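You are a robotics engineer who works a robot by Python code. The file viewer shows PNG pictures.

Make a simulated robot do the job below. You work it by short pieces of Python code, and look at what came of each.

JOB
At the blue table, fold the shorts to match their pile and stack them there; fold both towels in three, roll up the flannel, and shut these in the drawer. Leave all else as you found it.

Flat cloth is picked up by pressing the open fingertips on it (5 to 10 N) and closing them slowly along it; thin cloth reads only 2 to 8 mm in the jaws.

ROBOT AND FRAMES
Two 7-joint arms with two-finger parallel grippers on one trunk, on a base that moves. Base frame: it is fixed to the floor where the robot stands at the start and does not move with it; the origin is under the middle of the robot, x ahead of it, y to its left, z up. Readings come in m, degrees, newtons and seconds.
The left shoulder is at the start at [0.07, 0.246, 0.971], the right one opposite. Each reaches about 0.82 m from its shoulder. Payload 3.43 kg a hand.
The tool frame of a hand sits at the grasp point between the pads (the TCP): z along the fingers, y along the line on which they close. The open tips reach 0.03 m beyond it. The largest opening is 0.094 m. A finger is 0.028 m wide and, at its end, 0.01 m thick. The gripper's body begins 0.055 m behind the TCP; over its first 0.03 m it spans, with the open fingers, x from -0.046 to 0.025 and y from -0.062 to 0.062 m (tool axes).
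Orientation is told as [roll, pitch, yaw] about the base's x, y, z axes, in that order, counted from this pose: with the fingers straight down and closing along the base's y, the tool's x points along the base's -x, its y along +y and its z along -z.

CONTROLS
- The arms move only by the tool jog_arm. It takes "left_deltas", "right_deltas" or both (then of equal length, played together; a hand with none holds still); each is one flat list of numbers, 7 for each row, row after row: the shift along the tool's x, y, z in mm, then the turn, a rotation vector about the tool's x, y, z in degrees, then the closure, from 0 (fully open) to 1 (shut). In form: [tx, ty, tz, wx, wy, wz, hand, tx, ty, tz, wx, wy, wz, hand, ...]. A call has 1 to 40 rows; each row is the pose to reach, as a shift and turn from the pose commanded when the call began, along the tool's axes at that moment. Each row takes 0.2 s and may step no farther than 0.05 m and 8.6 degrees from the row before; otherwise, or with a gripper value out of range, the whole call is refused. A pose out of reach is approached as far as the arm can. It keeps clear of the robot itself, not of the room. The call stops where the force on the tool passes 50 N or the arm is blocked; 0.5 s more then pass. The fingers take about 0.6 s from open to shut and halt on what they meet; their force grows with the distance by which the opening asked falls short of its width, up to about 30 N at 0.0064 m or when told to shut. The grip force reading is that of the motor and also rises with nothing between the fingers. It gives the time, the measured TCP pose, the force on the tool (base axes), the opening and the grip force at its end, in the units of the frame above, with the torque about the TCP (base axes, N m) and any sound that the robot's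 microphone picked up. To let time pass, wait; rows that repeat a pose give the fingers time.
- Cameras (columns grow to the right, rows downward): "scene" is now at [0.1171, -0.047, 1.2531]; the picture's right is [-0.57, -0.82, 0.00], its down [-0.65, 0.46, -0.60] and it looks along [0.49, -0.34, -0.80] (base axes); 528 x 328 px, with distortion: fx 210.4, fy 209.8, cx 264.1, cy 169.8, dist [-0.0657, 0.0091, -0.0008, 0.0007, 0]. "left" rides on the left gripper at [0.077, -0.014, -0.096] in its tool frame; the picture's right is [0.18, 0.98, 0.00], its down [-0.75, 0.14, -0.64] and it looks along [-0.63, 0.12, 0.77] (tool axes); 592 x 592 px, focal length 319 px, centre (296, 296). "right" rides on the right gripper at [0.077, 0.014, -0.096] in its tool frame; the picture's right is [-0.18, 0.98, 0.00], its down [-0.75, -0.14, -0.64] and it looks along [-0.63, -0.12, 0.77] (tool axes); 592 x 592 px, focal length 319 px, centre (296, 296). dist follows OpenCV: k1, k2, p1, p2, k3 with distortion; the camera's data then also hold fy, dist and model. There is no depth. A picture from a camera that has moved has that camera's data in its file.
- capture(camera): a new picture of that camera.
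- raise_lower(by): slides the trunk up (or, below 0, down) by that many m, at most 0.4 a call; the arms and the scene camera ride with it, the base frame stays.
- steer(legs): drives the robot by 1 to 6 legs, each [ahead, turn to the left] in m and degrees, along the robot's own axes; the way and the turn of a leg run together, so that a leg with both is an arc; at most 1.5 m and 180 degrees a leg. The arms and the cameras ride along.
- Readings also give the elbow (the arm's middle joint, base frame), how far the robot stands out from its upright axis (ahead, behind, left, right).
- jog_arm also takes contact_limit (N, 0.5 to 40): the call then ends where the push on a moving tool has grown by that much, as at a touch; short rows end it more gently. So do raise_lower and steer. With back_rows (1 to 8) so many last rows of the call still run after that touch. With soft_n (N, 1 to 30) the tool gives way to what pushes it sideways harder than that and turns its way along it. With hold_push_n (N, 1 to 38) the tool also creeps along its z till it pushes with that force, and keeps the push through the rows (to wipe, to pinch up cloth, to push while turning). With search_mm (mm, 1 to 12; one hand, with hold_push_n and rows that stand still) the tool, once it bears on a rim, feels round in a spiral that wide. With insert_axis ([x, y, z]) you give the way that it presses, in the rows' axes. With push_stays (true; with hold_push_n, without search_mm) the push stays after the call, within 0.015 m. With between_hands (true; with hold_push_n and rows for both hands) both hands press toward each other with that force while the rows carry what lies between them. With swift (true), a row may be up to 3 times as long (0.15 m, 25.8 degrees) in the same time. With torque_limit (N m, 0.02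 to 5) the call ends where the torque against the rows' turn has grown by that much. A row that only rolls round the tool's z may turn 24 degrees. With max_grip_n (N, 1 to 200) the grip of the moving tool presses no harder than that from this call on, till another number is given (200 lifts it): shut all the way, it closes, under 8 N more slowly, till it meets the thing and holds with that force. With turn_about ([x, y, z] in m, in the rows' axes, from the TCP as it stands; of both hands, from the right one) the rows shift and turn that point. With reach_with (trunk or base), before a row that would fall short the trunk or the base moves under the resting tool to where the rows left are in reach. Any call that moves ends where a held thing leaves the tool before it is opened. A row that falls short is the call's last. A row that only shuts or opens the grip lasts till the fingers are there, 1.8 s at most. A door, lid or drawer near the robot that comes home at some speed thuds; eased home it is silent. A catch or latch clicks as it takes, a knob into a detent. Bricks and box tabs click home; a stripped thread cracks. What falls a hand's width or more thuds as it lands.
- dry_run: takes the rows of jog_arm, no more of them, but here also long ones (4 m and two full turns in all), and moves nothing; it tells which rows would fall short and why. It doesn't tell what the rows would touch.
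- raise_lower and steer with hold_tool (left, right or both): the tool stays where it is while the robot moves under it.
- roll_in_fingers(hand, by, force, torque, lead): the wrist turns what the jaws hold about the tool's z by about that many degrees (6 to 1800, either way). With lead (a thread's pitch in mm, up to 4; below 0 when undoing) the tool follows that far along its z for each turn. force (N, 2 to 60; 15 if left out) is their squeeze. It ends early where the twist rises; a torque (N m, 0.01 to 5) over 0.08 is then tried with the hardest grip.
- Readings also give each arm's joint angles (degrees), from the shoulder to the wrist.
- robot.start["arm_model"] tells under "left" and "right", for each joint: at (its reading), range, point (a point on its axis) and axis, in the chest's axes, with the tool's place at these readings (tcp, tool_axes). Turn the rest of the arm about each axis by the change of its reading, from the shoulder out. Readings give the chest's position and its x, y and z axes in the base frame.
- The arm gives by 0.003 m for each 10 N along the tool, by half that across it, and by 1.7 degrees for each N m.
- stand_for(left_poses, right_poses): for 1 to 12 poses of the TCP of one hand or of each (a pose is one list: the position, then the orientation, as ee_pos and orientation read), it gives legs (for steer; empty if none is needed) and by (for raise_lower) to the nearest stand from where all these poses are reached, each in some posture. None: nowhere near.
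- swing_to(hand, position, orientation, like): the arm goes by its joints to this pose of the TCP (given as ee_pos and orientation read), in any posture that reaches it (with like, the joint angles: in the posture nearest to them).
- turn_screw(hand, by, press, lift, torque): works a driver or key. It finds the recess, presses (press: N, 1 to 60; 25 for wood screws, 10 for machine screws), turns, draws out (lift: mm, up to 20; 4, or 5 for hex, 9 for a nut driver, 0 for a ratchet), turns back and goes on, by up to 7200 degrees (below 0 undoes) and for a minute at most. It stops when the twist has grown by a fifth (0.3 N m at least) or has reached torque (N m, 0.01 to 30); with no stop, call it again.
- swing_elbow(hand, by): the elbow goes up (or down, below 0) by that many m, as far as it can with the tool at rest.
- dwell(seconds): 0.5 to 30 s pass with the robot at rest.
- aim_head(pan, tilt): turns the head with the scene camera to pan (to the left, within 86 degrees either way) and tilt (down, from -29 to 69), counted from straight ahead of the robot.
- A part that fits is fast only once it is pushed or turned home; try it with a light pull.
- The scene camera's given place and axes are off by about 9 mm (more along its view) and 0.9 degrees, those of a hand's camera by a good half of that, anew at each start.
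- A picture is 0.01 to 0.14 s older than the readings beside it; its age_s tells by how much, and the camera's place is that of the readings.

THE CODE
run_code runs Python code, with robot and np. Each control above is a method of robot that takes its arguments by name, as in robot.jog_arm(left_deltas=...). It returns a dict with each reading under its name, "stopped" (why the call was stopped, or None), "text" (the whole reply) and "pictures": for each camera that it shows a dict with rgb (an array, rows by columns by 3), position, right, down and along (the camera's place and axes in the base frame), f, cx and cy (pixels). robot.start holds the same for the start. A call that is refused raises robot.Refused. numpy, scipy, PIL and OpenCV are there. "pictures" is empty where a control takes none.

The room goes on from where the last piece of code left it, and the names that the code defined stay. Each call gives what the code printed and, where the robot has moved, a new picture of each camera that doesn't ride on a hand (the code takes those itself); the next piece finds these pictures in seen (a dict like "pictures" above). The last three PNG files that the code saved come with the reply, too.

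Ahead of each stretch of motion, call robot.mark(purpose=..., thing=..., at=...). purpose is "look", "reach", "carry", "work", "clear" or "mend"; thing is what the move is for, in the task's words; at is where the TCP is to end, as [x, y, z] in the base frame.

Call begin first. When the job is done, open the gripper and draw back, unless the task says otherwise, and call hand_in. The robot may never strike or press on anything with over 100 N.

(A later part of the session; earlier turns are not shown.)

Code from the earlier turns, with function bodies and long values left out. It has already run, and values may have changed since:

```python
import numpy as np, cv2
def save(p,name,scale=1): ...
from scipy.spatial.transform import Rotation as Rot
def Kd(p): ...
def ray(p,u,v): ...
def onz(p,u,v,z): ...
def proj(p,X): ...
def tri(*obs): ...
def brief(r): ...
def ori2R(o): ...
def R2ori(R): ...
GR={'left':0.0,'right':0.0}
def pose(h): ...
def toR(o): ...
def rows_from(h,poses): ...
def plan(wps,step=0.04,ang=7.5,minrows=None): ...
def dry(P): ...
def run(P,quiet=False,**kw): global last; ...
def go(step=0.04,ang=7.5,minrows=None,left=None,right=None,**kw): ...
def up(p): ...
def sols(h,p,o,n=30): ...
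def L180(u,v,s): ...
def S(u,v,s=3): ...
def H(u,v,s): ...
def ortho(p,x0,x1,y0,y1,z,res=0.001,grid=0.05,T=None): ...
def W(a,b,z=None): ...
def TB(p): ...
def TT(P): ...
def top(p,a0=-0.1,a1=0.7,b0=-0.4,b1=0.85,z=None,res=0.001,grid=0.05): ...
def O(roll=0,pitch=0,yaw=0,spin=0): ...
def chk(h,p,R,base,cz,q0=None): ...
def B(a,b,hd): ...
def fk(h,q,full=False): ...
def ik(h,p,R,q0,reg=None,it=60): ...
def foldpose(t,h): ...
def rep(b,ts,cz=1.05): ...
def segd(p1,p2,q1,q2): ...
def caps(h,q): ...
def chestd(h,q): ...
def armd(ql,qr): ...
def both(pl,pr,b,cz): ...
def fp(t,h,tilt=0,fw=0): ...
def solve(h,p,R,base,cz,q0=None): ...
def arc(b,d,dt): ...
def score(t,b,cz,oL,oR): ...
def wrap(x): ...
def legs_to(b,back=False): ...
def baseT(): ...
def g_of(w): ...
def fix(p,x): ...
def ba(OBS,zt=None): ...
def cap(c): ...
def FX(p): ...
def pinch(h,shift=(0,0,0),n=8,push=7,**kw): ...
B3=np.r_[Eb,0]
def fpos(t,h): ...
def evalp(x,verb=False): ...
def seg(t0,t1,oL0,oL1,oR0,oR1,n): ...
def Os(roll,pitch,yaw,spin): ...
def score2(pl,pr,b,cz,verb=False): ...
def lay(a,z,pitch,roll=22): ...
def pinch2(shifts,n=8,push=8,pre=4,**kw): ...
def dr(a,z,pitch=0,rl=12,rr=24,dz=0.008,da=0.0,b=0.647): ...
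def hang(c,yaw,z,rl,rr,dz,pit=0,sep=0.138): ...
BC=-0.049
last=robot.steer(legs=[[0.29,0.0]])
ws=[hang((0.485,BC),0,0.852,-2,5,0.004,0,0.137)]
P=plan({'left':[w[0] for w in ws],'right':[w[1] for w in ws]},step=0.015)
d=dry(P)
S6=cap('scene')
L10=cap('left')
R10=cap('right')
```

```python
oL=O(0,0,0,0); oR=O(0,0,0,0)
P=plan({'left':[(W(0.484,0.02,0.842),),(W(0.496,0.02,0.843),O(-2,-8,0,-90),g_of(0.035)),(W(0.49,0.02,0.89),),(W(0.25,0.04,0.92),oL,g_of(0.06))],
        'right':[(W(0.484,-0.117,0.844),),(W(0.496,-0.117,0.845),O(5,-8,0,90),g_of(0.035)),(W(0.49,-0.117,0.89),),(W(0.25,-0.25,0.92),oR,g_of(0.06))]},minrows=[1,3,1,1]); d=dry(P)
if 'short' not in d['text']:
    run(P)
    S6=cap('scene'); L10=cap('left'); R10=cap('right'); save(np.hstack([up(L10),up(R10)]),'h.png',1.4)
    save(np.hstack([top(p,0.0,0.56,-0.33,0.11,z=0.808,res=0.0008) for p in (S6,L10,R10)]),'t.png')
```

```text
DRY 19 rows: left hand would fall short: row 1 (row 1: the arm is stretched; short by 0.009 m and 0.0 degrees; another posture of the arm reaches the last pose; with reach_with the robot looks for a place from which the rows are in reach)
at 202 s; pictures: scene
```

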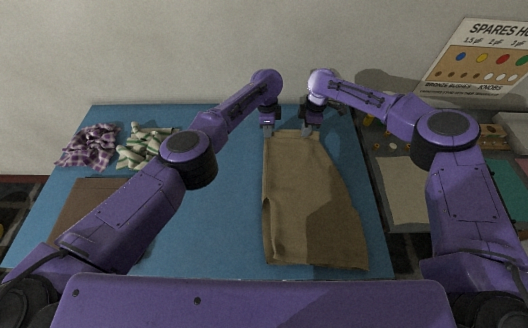

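```python
P=plan({'left':[(W(0.482,0.02,0.843),O(-2,-7,0,-90)),(W(0.492,0.02,0.844),O(-2,-12,0,-90),g_of(0.035)),(W(0.485,0.02,0.89),),(W(0.25,0.04,0.92),oL,g_of(0.06))],
        'right':[(W(0.482,-0.117,0.845),O(5,-7,0,90)),(W(0.492,-0.117,0.846),O(5,-12,0,90),g_of(0.035)),(W(0.485,-0.117,0.89),),(W(0.25,-0.25,0.92),oR,g_of(0.06))]},minrows=[1,3,1,1]); d=dry(P)
if 'short' not in d['text']:
    run(P)
    S6=cap('scene'); L10=cap('left'); R10=cap('right'); save(np.hstack([up(L10),up(R10)]),'h.png',1.4)
    save(np.hstack([top(p,0.0,0.56,-0.33,0.11,z=0.808,res=0.0008) for p in (S6,L10,R10)]),'t.png')
```

```text
DRY 19 rows: every row is in reach
stopped None; time_s 206.3; 
left [0.7421, -0.3188, 0.9189] [0.2, -0.2, -4.5] F [0.0, 0.5, -0.5] open 0.0581 grip 0.0 q [108.7, 18.3, 65.6, 109.0, -55.5, -80.1, 107.3]
right [0.7203, -0.6082, 0.9203] [-0.1, -0.2, -4.4] F [0.9, -0.1, -1.1] open 0.0602 grip 0.0 q [135.4, 67.3, 33.1, 126.6, -61.5, -82.4, 73.9]
base [0.3416, -0.2918, -4.7] chest [0.3416, -0.2932, 1.1517] out [0.46, 0.27, 0.38, 0.58] head [0.0, 60.0]
EXTRA ["left joints allow a turn about the tool's z of: [320.0, -110.0]", "right joints allow a turn about the tool's z of: [200.0, -250.0]"]
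at 206 s; pictures: scene, h.png, t.png
```

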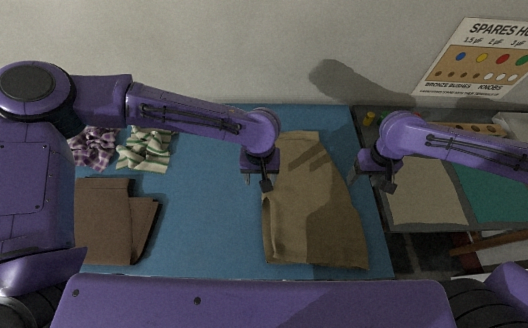

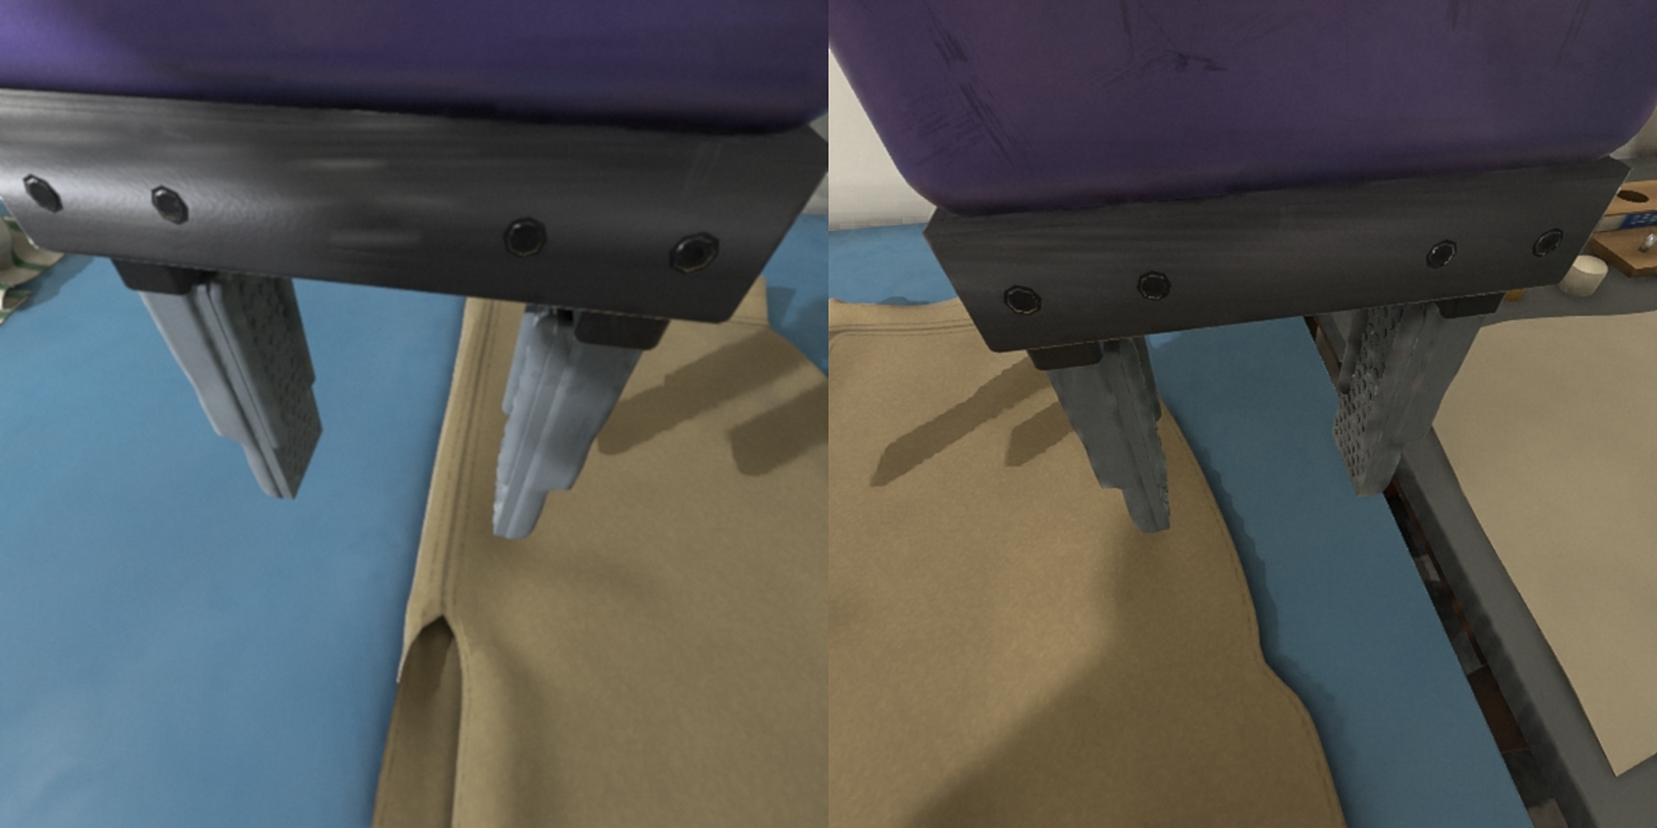

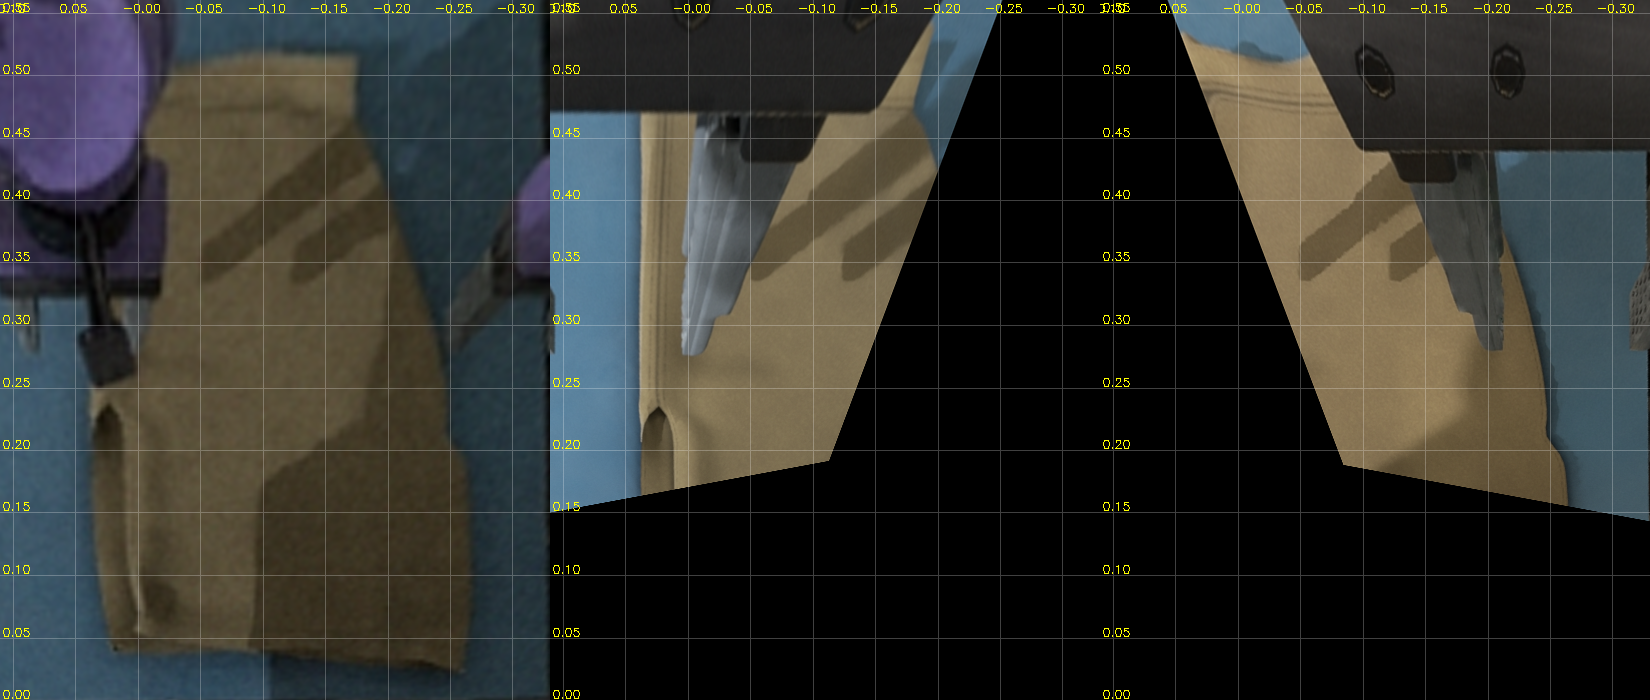

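```python
def squeeze(T,n=8,push=7,pre=4):
    "T: hand -> (end position, end rotation|None); closes under a steady push, and finishes if a slip signal cuts it short"
    for tries in range(4):
        P={}
        for h,(pe,Re) in T.items():
            p,R=pose(h); g0=g_of(last[h+'_opening']) if tries else GR[h]; pe=np.array([pe[0],pe[1],p[2]]); rv=Rot.from_matrix(R.T@(R if Re is None else Re)).as_rotvec()
            P[h]=[(p,R,g0)]*pre+[(p+(pe-p)*k/n,R@Rot.from_rotvec(rv*k/n).as_matrix(),g0+(1-g0)*k/n) for k in range(1,n+1)]
            P[h]+=[P[h][-1]]*2
        r=run(P,hold_push_n=push,quiet=True)
        print('squeeze',r['stopped'],[(h,TB(r[h+'_ee_pos']),r[h+'_opening'],r[h+'_grasp_force']) for h in T])
        if not r['stopped'] or 'left the tool' not in r['stopped']: break
        pre=1; n=max(2,int(max(r[h+'_opening'] for h in T)/0.007))
    return r
robot.mark(purpose='reach',thing='shorts',at=list(map(float,W(0.245,0.023,0.835))))
oL=O(-6,0,0,0); oR=O(5,0,0,0)
go(left=[(W(0.246,0.027,0.87),oL,g_of(0.042)),(W(0.246,0.027,0.839),)],right=[(W(0.246,-0.2215,0.87),oR,g_of(0.068)),(W(0.246,-0.2215,0.839),)],step=[0.03,0.01],quiet=True)
La=cap('left'); Ra=cap('right')
squeeze({'left':(W(0.246,0.011),None),'right':(W(0.246,-0.193),None)})
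L10=cap('left'); R10=cap('right'); save(np.vstack([np.hstack([up(La),up(Ra)])[200:],np.hstack([up(L10),up(R10)])[200:]]),'h.png',1.4)
```

```text
squeeze None [('left', array([0.2454, 0.0109, 0.8352]), 0.0088, 29.5), ('right', array([ 0.2455, -0.1919,  0.8335]), 0.0126, 28.3)]
at 211 s; pictures: scene, h.png
```

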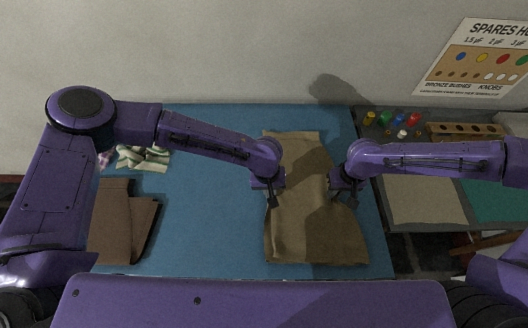

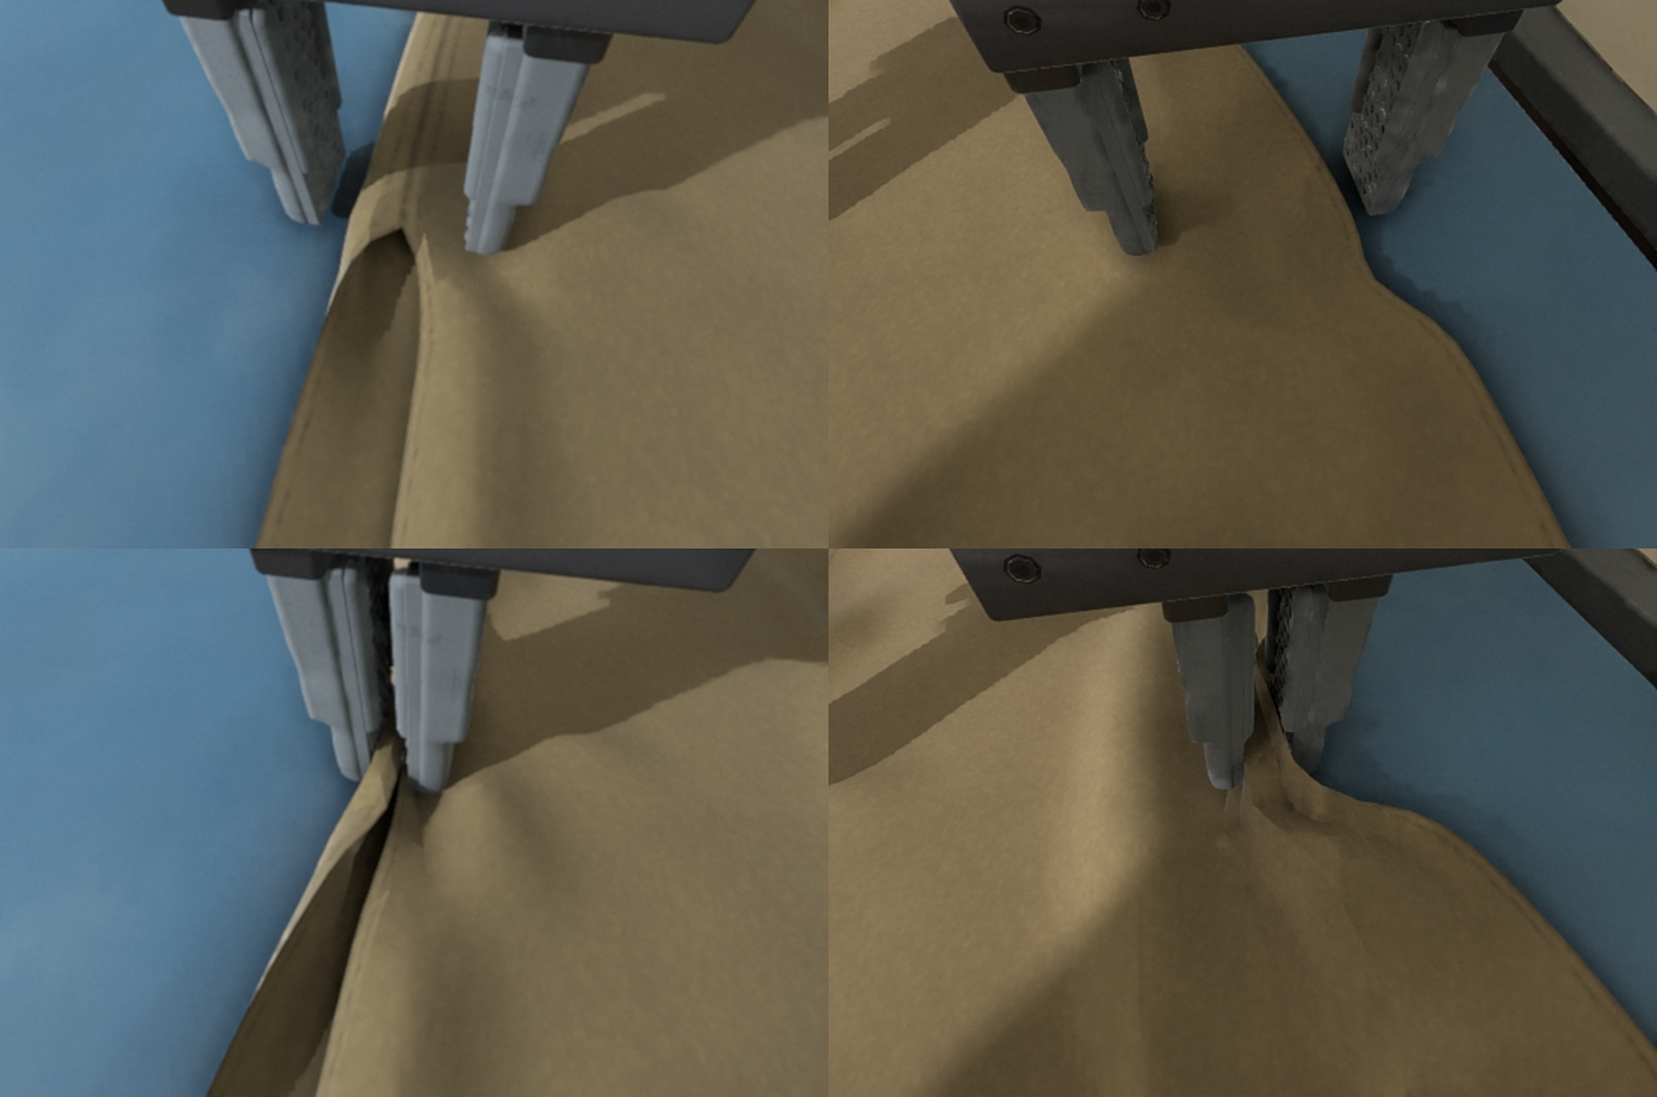

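```python
robot.mark(purpose='carry',thing='shorts',at=list(map(float,W(0.03,0.63,0.865))))
go(left=[(W(0.246,0.012,0.955),O(-3,0,0,0))],right=[(W(0.246,-0.194,0.955),O(3,0,0,0))],step=0.02)
S6=cap('scene'); L10=cap('left'); R10=cap('right'); save(np.hstack([up(L10),up(R10)]),'h.png',1.4); save(S6['rgb'][100:290,210:420],'s.png',5)
```

```text
stopped None; time_s 213.3; 
left [0.737, -0.3477, 0.9521] [-3.1, 0.0, -4.5] F [-0.4, -0.8, -1.6] open 0.0044 grip 30.3 q [111.6, 16.0, 68.7, 107.4, -50.8, -79.4, 106.9]
right [0.7211, -0.5528, 0.9524] [3.0, 0.0, -4.2] F [0.3, 0.8, -1.5] open 0.0051 grip 5.4 q [136.6, 59.3, 37.9, 128.2, -53.8, -79.0, 77.9]
base [0.3416, -0.2918, -4.7] chest [0.342, -0.2931, 1.1518] out [0.45, 0.27, 0.36, 0.56] head [0.0, 60.0]
EXTRA ["left joints allow a turn about the tool's z of: [320.0, -110.0]", "right joints allow a turn about the tool's z of: [190.0, -260.0]"]
at 214 s; pictures: scene, h.png, s.png
```

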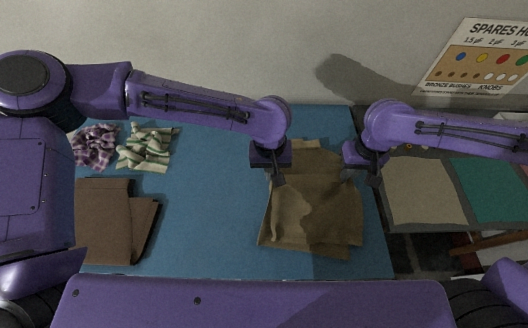

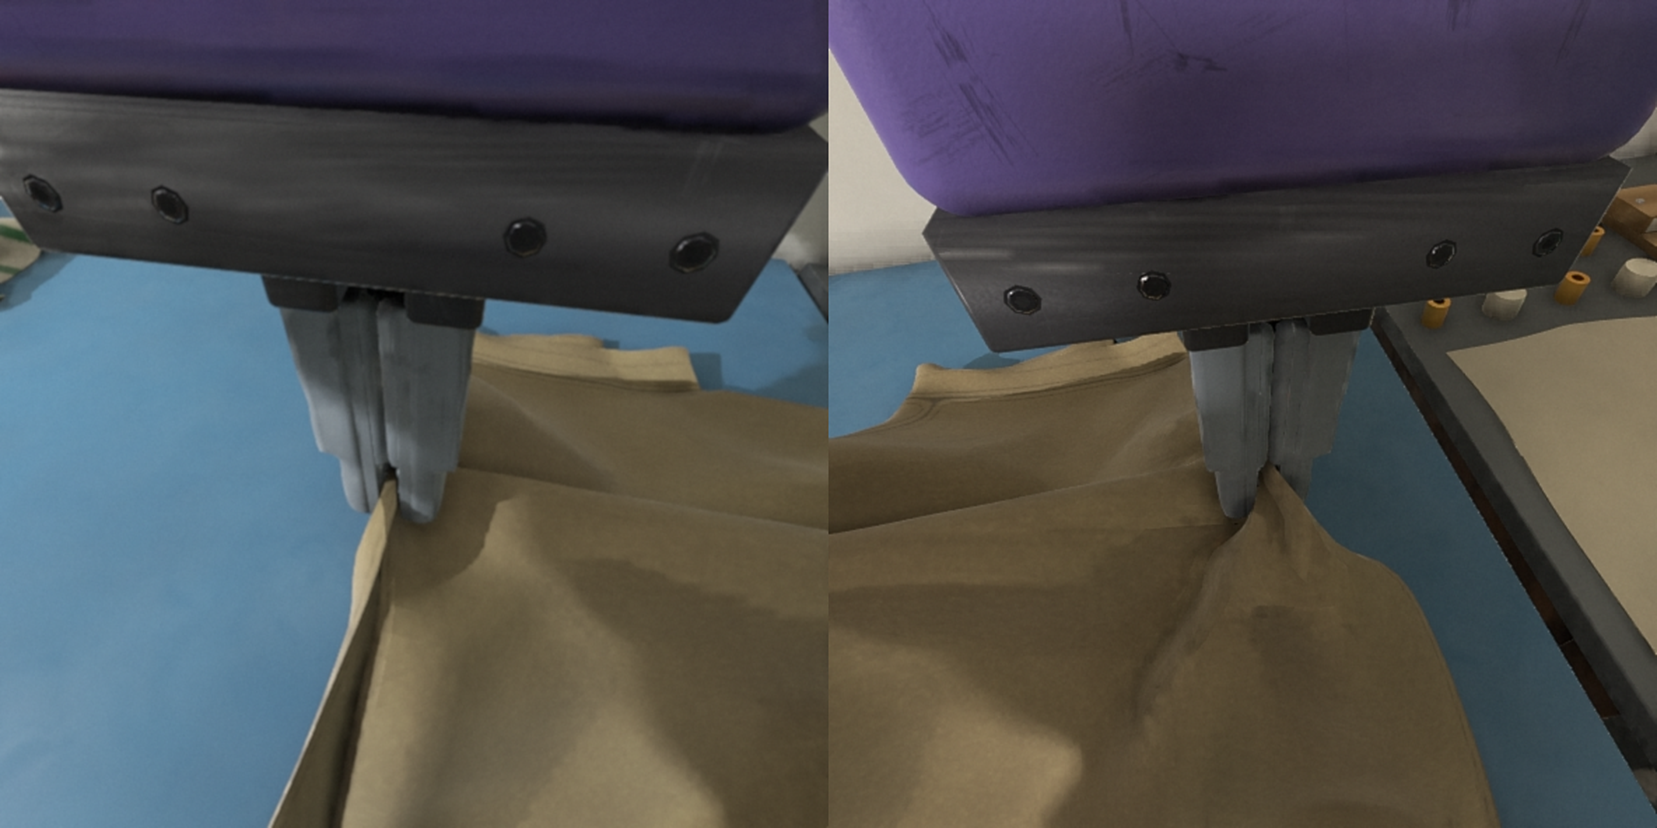

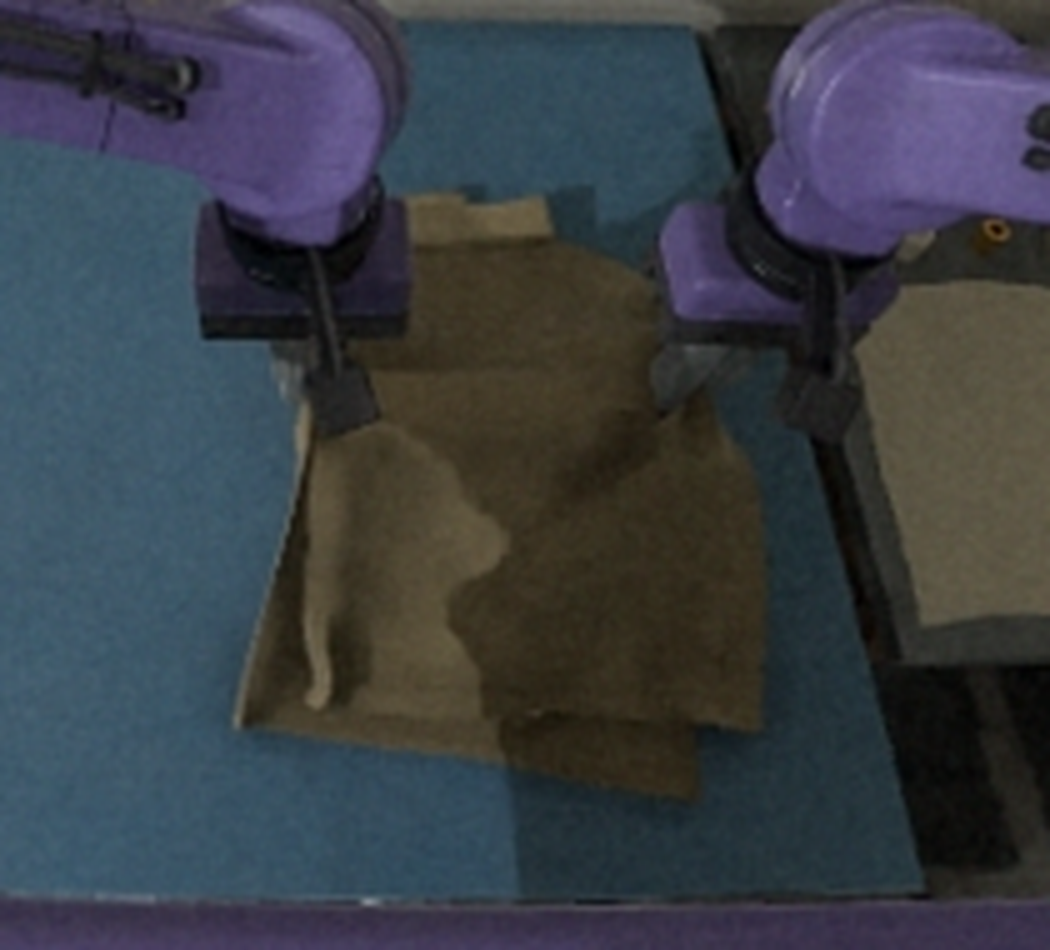

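```python
robot.mark(purpose='mend',thing='shorts',at=list(map(float,W(0.246,-0.175,0.84))))
P=plan({'left':[(W(0.246,0.012,0.935),),(),(),()],
        'right':[(W(0.246,-0.196,0.895),),(W(0.246,-0.212,0.895),None,g_of(0.05)),(W(0.246,-0.23,0.935),),(W(0.246,-0.27,0.925),O(20,0,0,90),g_of(0.085))]},step=[0.02,0.02,0.03,0.03],minrows=[1,3,1,1]); d=dry(P)
if 'short' not in d['text']:
    run(P)
    S6=cap('scene'); L10=cap('left'); R10=cap('right'); save(np.hstack([up(L10),up(R10)]),'h.png',1.4); save(S6['rgb'][100:290,210:420],'s.png',5)
```

```text
DRY 21 rows: every row is in reach
stopped None; time_s 218.3; 
left [0.7361, -0.347, 0.9352] [-3.1, 0.0, -4.5] F [0.0, -0.2, -0.9] open 0.0044 grip 29.8 q [110.3, 15.5, 67.2, 107.5, -53.3, -77.4, 106.9]
right [0.7146, -0.628, 0.9253] [0.0, -20.0, 85.5] F [0.8, 0.2, -0.4] open 0.0853 grip 0.1 q [134.3, 87.3, 36.6, 122.8, -52.1, -83.4, -35.3]
base [0.3416, -0.2918, -4.7] chest [0.3419, -0.2934, 1.1518] out [0.46, 0.27, 0.36, 0.6] head [0.0, 60.0]
EXTRA ["left joints allow a turn about the tool's z of: [320.0, -110.0]", "right joints allow a turn about the tool's z of: [310.0, -130.0]"]
at 218 s; pictures: scene, h.png, s.png
```

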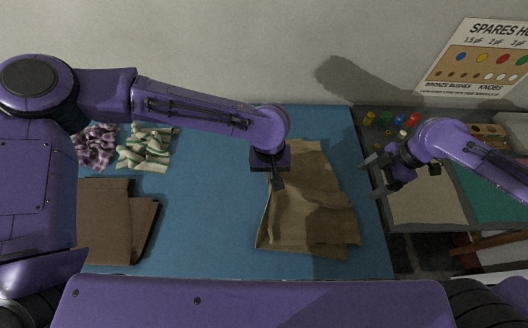

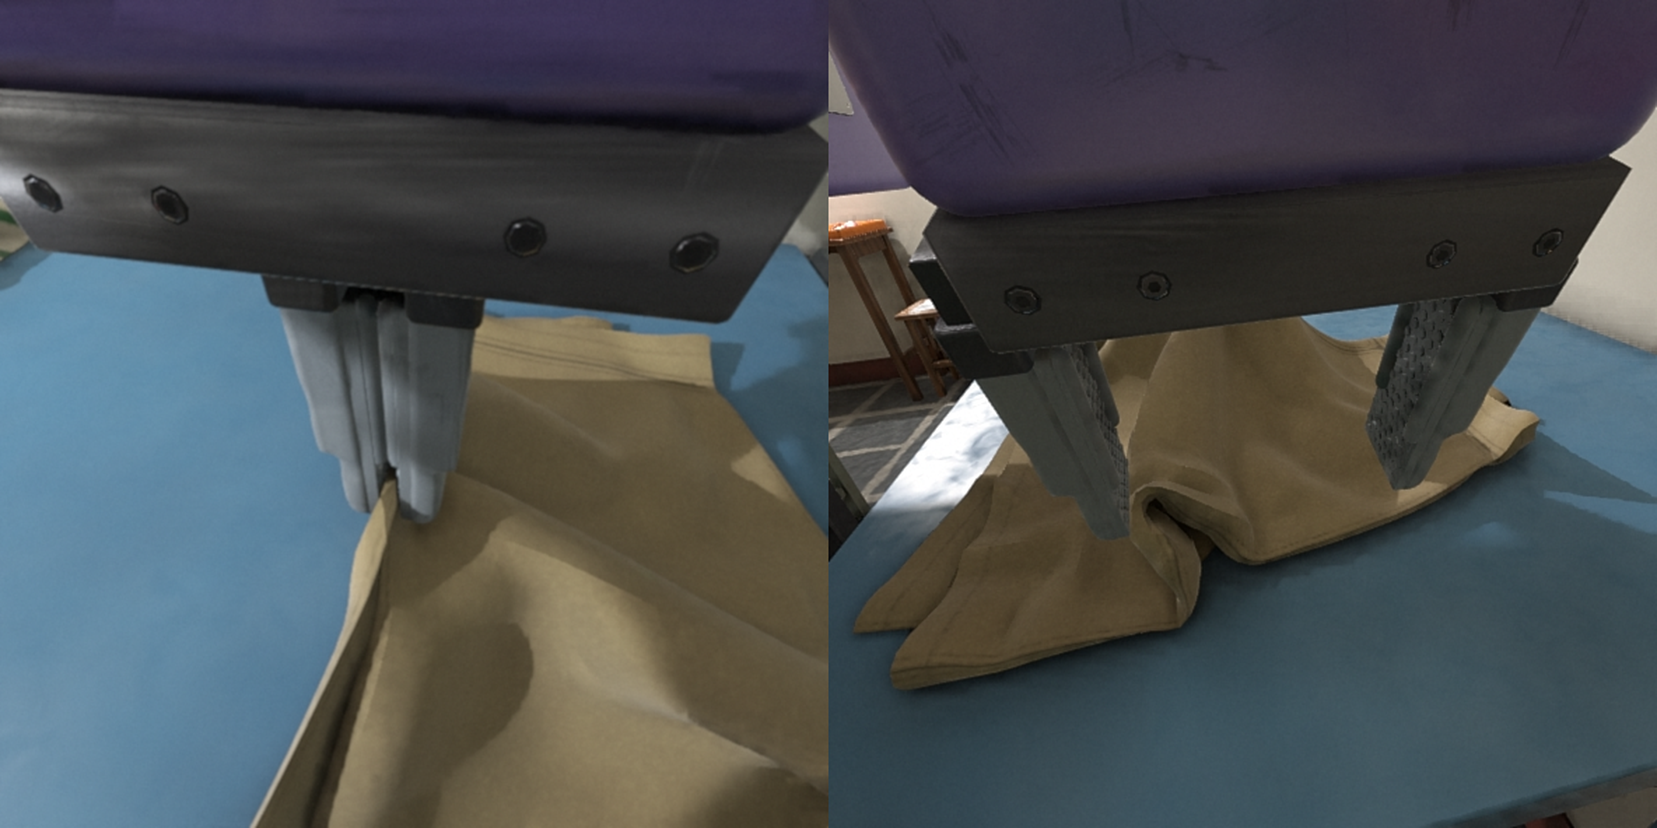

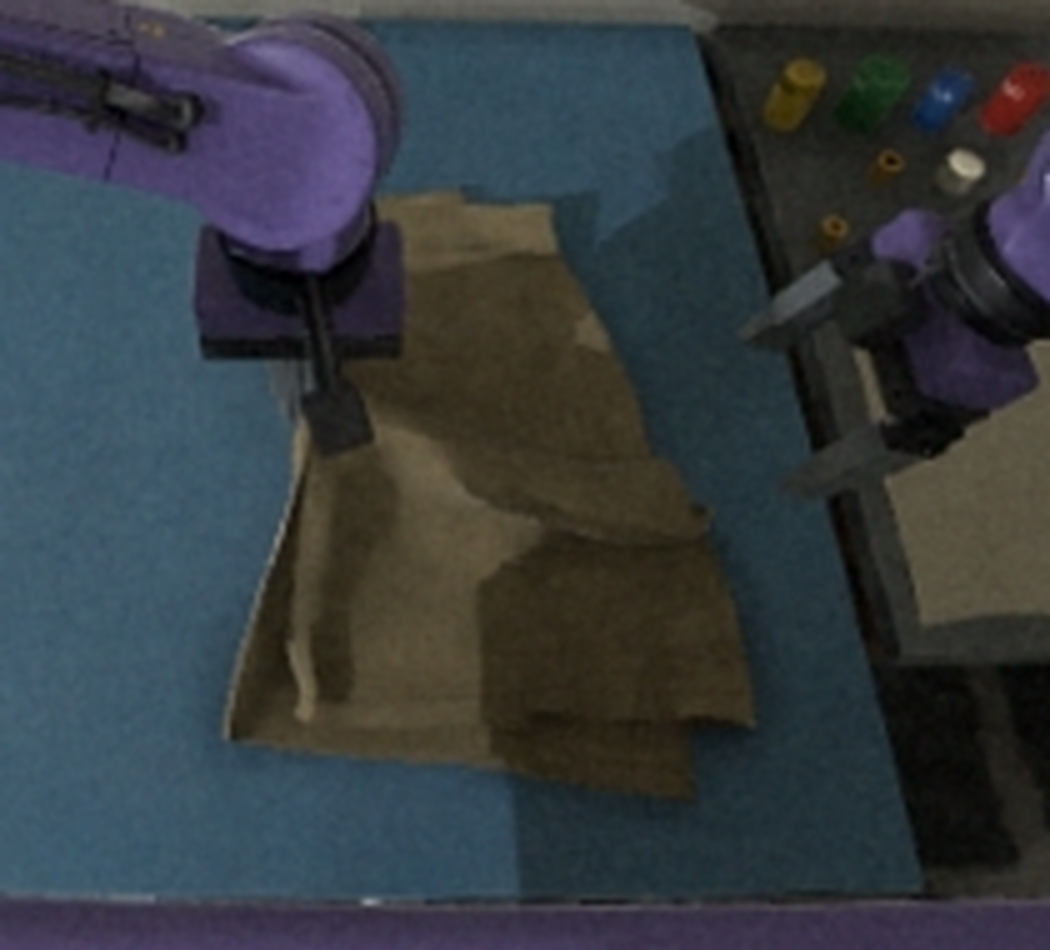

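```python
oL=O(-6,6,0,-90); oR=O(8,6,0,90)
P=plan({'left':[(W(0.225,0.012,0.855),),(W(0.225,0.024,0.86),None,g_of(0.04)),(W(0.25,0.025,0.92),),(W(0.44,0.03,0.92),O(-6,0,0,-90),g_of(0.062))],
        'right':[(W(0.26,-0.26,0.93),),(W(0.28,-0.25,0.93),),(W(0.32,-0.22,0.93),),(W(0.44,-0.135,0.92),O(8,0,0,90),g_of(0.07))]},step=[0.02,0.02,0.03,0.03],minrows=[1,3,1,1]); d=dry(P)
if 'short' not in d['text']:
    run(P)
    S6=cap('scene'); L10=cap('left'); R10=cap('right'); save(np.hstack([up(L10),up(R10)]),'h.png',1.4)
    save(np.hstack([top(p,0.0,0.56,-0.33,0.11,z=0.808,res=0.0008) for p in (S6,L10,R10)]),'t.png')
```

```text
DRY 23 rows: every row is in reach
stopped None; time_s 223.8; 
left [0.931, -0.3423, 0.9187] [-0.2, -5.9, -94.1] F [0.0, 0.3, -0.1] open 0.0622 grip 0.1 q [88.5, 8.0, 84.8, 59.3, -55.6, -96.1, -9.7]
right [0.9185, -0.5079, 0.9191] [0.3, -7.8, 85.6] F [-0.2, -0.8, -0.3] open 0.0694 grip 0.2 q [111.4, 27.6, 48.8, 76.9, -34.7, -73.3, -36.2]
base [0.3416, -0.2918, -4.7] chest [0.3421, -0.293, 1.1491] out [0.65, 0.27, 0.33, 0.44] head [0.0, 60.0]
EXTRA ["left joints allow a turn about the tool's z of: [170.0, -220.0]", "right joints allow a turn about the tool's z of: [260.0, -150.0]"]
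at 224 s; pictures: scene, h.png, t.png
```

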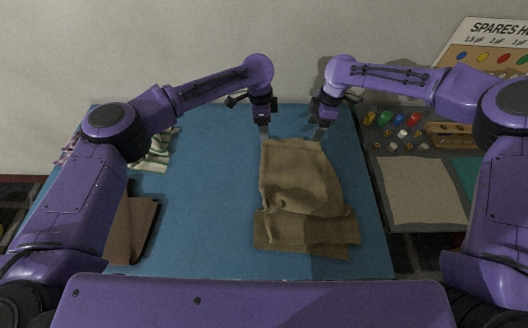

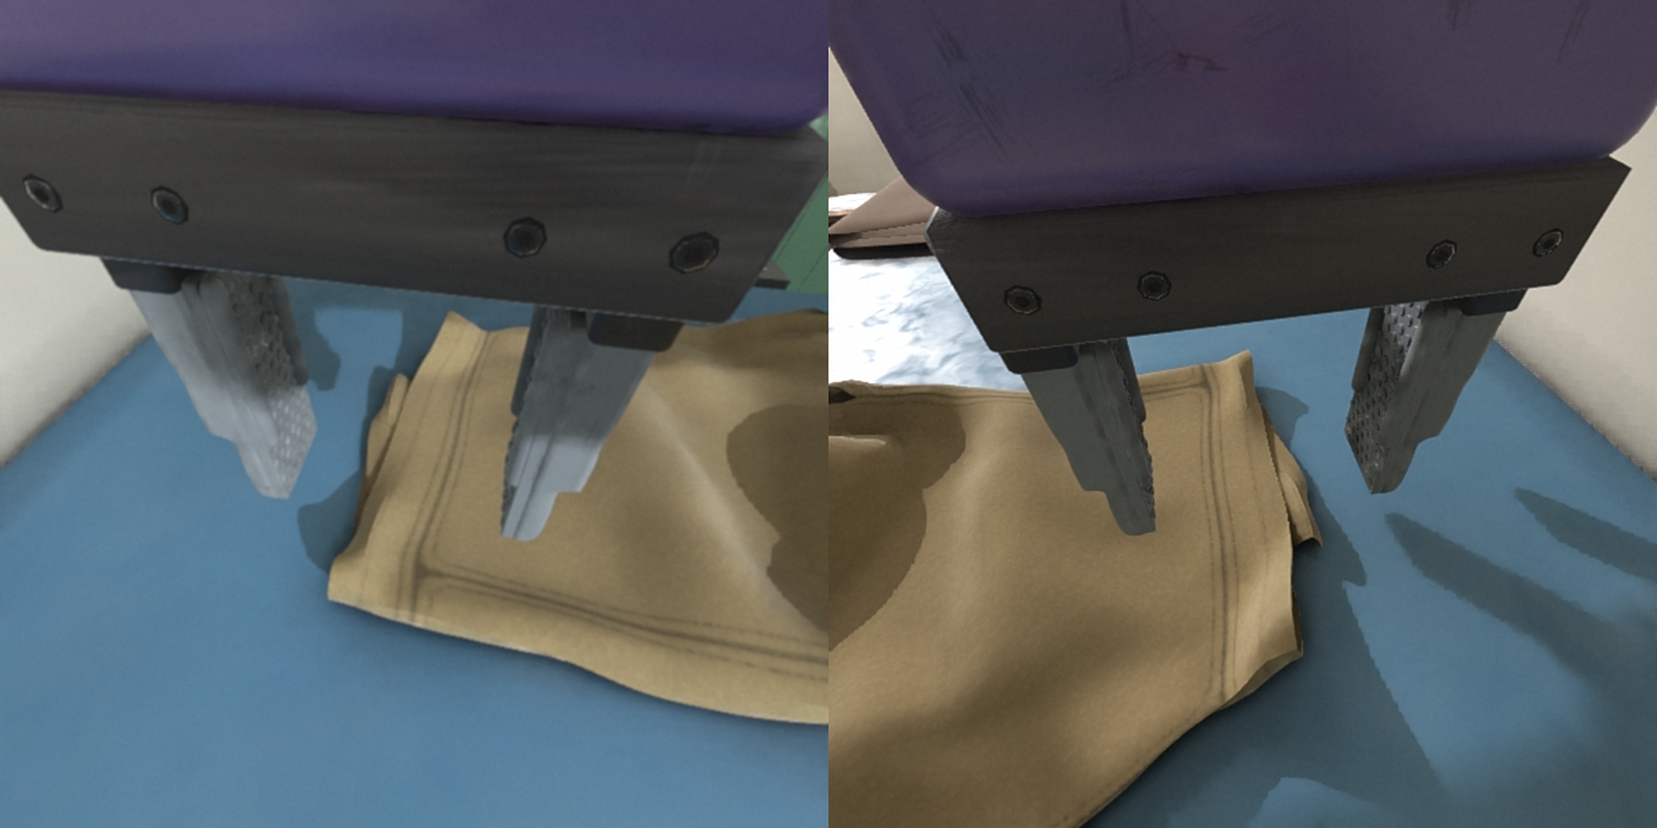

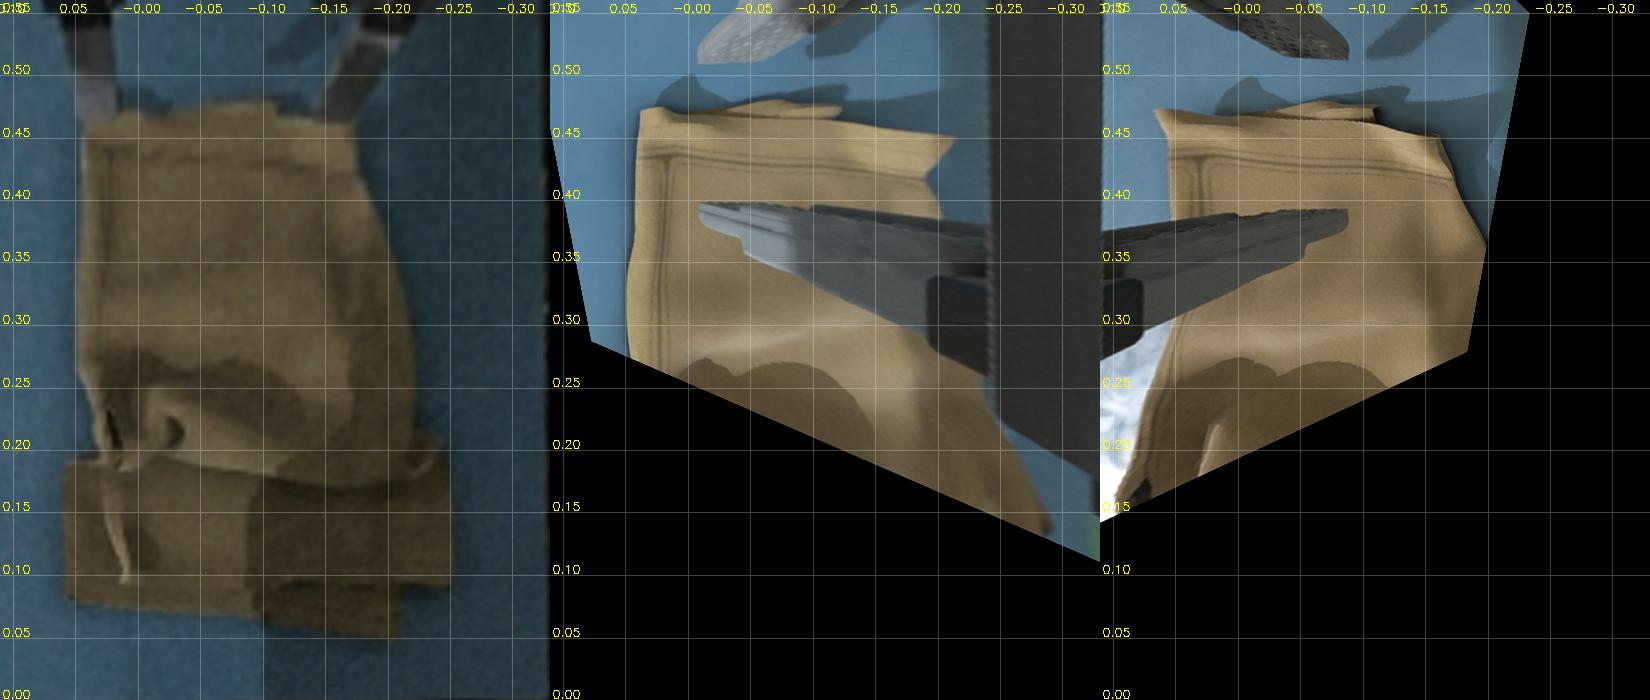

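```python
o=O(0,0,0,-90)
go(left=[(W(0.39,-0.025,0.875),o,g_of(0.08)),(W(0.39,-0.025,0.839),)],right=[(W(0.42,-0.19,0.92),),(W(0.42,-0.20,0.92),)],step=[0.03,0.012],quiet=True)
p,R=pose('left'); g=GR['left']
r=run({'left':[(p,R,g)]*3+[(p+B3*0.065*k/8,R,g) for k in range(1,9)]},hold_push_n=3); print(TB(last['left_ee_pos']))
S6=cap('scene'); L10=cap('left'); R10=cap('right'); save(np.hstack([up(L10),up(R10)]),'h.png',1.4)
save(np.hstack([top(p,0.0,0.56,-0.3,0.14,z=0.808,res=0.0008) for p in (S6,L10,R10)]),'t.png')
```

```text
stopped None; time_s 228.1; 
left [0.882, -0.331, 0.8373] [0.2, -0.3, -94.6] F [-0.3, -1.4, 2.5] open 0.0802 grip 0.0 q [85.3, 10.5, 75.4, 70.8, -63.8, -87.5, -3.9]
right [0.8927, -0.5713, 0.92] [0.3, -7.8, 85.6] F [-0.5, 0.2, -0.4] open 0.0694 grip 0.0 q [114.4, 38.5, 46.7, 84.2, -38.4, -73.5, -39.3]
base [0.3416, -0.2918, -4.7] chest [0.3415, -0.2931, 1.1508] out [0.63, 0.27, 0.34, 0.49] head [0.0, 60.0]
EXTRA ["left joints allow a turn about the tool's z of: [170.0, -210.0]"]
[0.3902 0.039  0.8373]
at 228 s; pictures: scene, h.png, t.png
```

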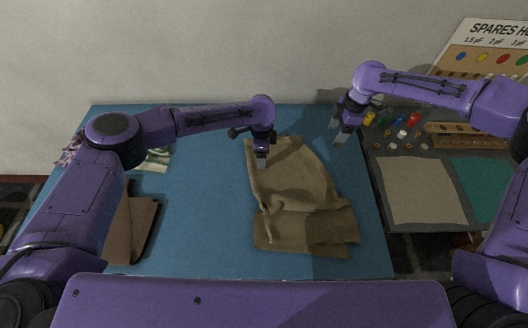

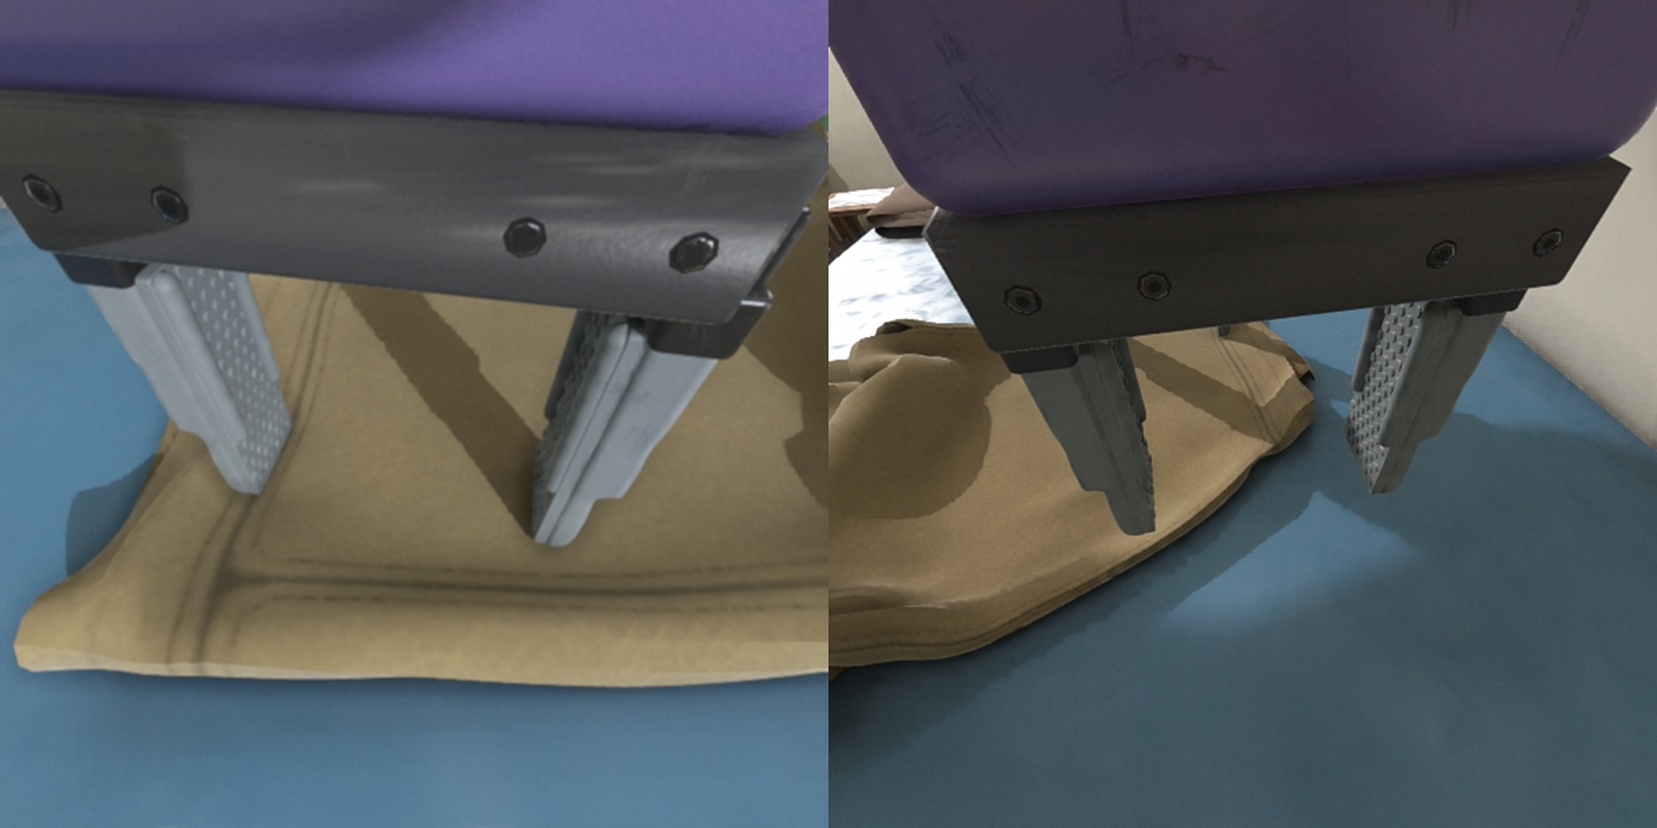

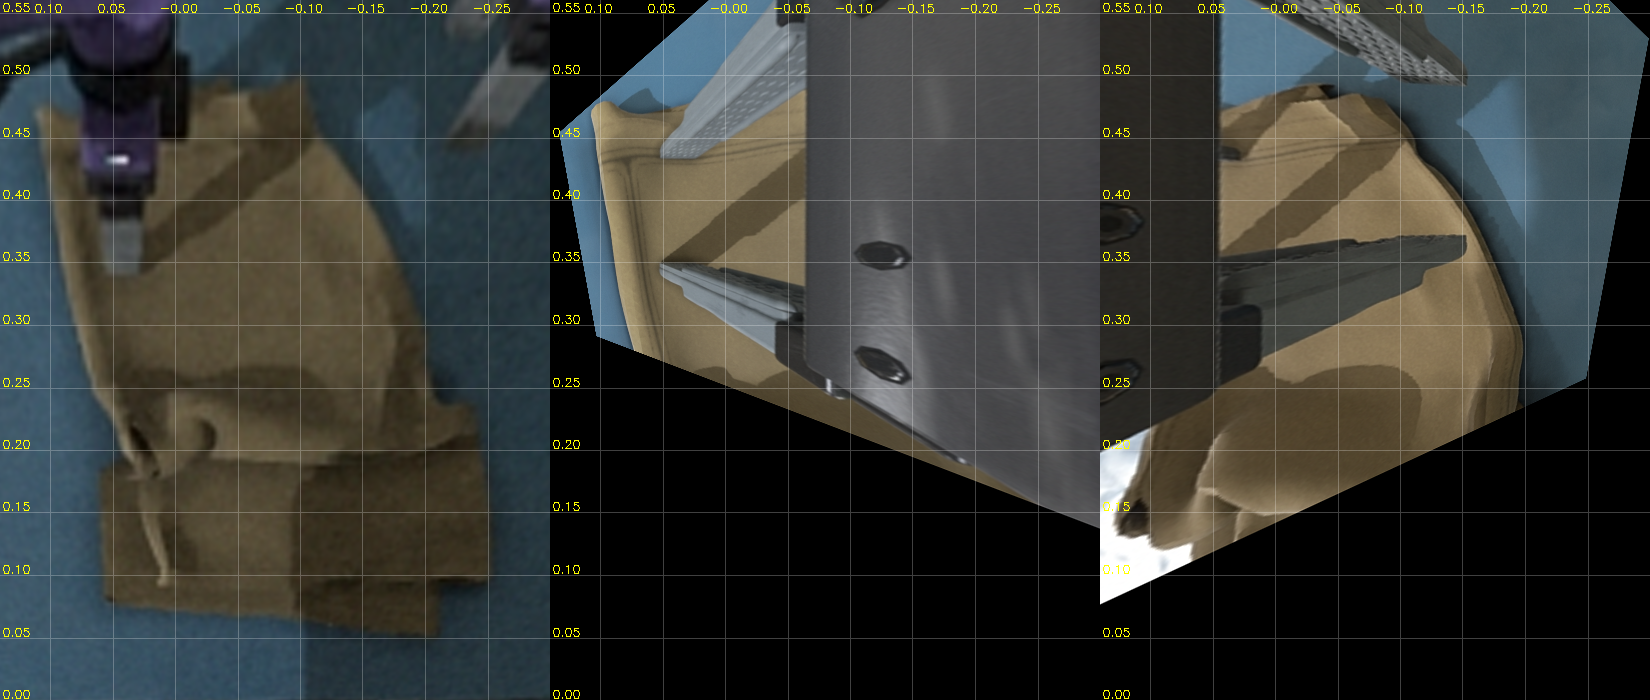

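```python
P=plan({'left':[(W(0.39,0.04,0.88),),(W(0.43,0.21,0.93),O(-10,0,13,-90),g_of(0.06))],'right':[(W(0.44,-0.16,0.91),),(W(0.465,-0.088,0.89),O(6,0,13,90),g_of(0.056))]},step=0.035); d=dry(P)
if 'short' not in d['text']:
    run(P)
    S6=cap('scene'); L10=cap('left'); R10=cap('right'); save(np.hstack([up(L10),up(R10)]),'h.png',1.4)
    save(np.hstack([top(p,0.3,0.56,-0.2,0.14,z=0.812,res=0.0006,grid=0.02) for p in (S6,L10,R10)]),'t.png')
```

```text
DRY 8 rows: every row is in reach
stopped None; time_s 230.4; 
left [0.9346, -0.1636, 0.9289] [-0.1, -9.8, -81.5] F [-0.2, 0.3, 0.2] open 0.0602 grip 0.0 q [93.2, 40.0, 80.1, 83.2, -54.8, -88.7, -9.5]
right [0.9467, -0.4648, 0.8902] [-0.3, -6.1, 98.6] F [0.6, 0.2, 0.0] open 0.0561 grip 0.1 q [103.0, 16.9, 52.3, 63.1, -34.2, -76.2, -47.9]
base [0.3416, -0.2918, -4.7] chest [0.342, -0.2936, 1.1502] out [0.68, 0.27, 0.48, 0.39] head [0.0, 60.0]
EXTRA ["left joints allow a turn about the tool's z of: [170.0, -250.0]", "right joints allow a turn about the tool's z of: [260.0, -140.0]"]
at 230 s; pictures: scene, h.png, t.png
```

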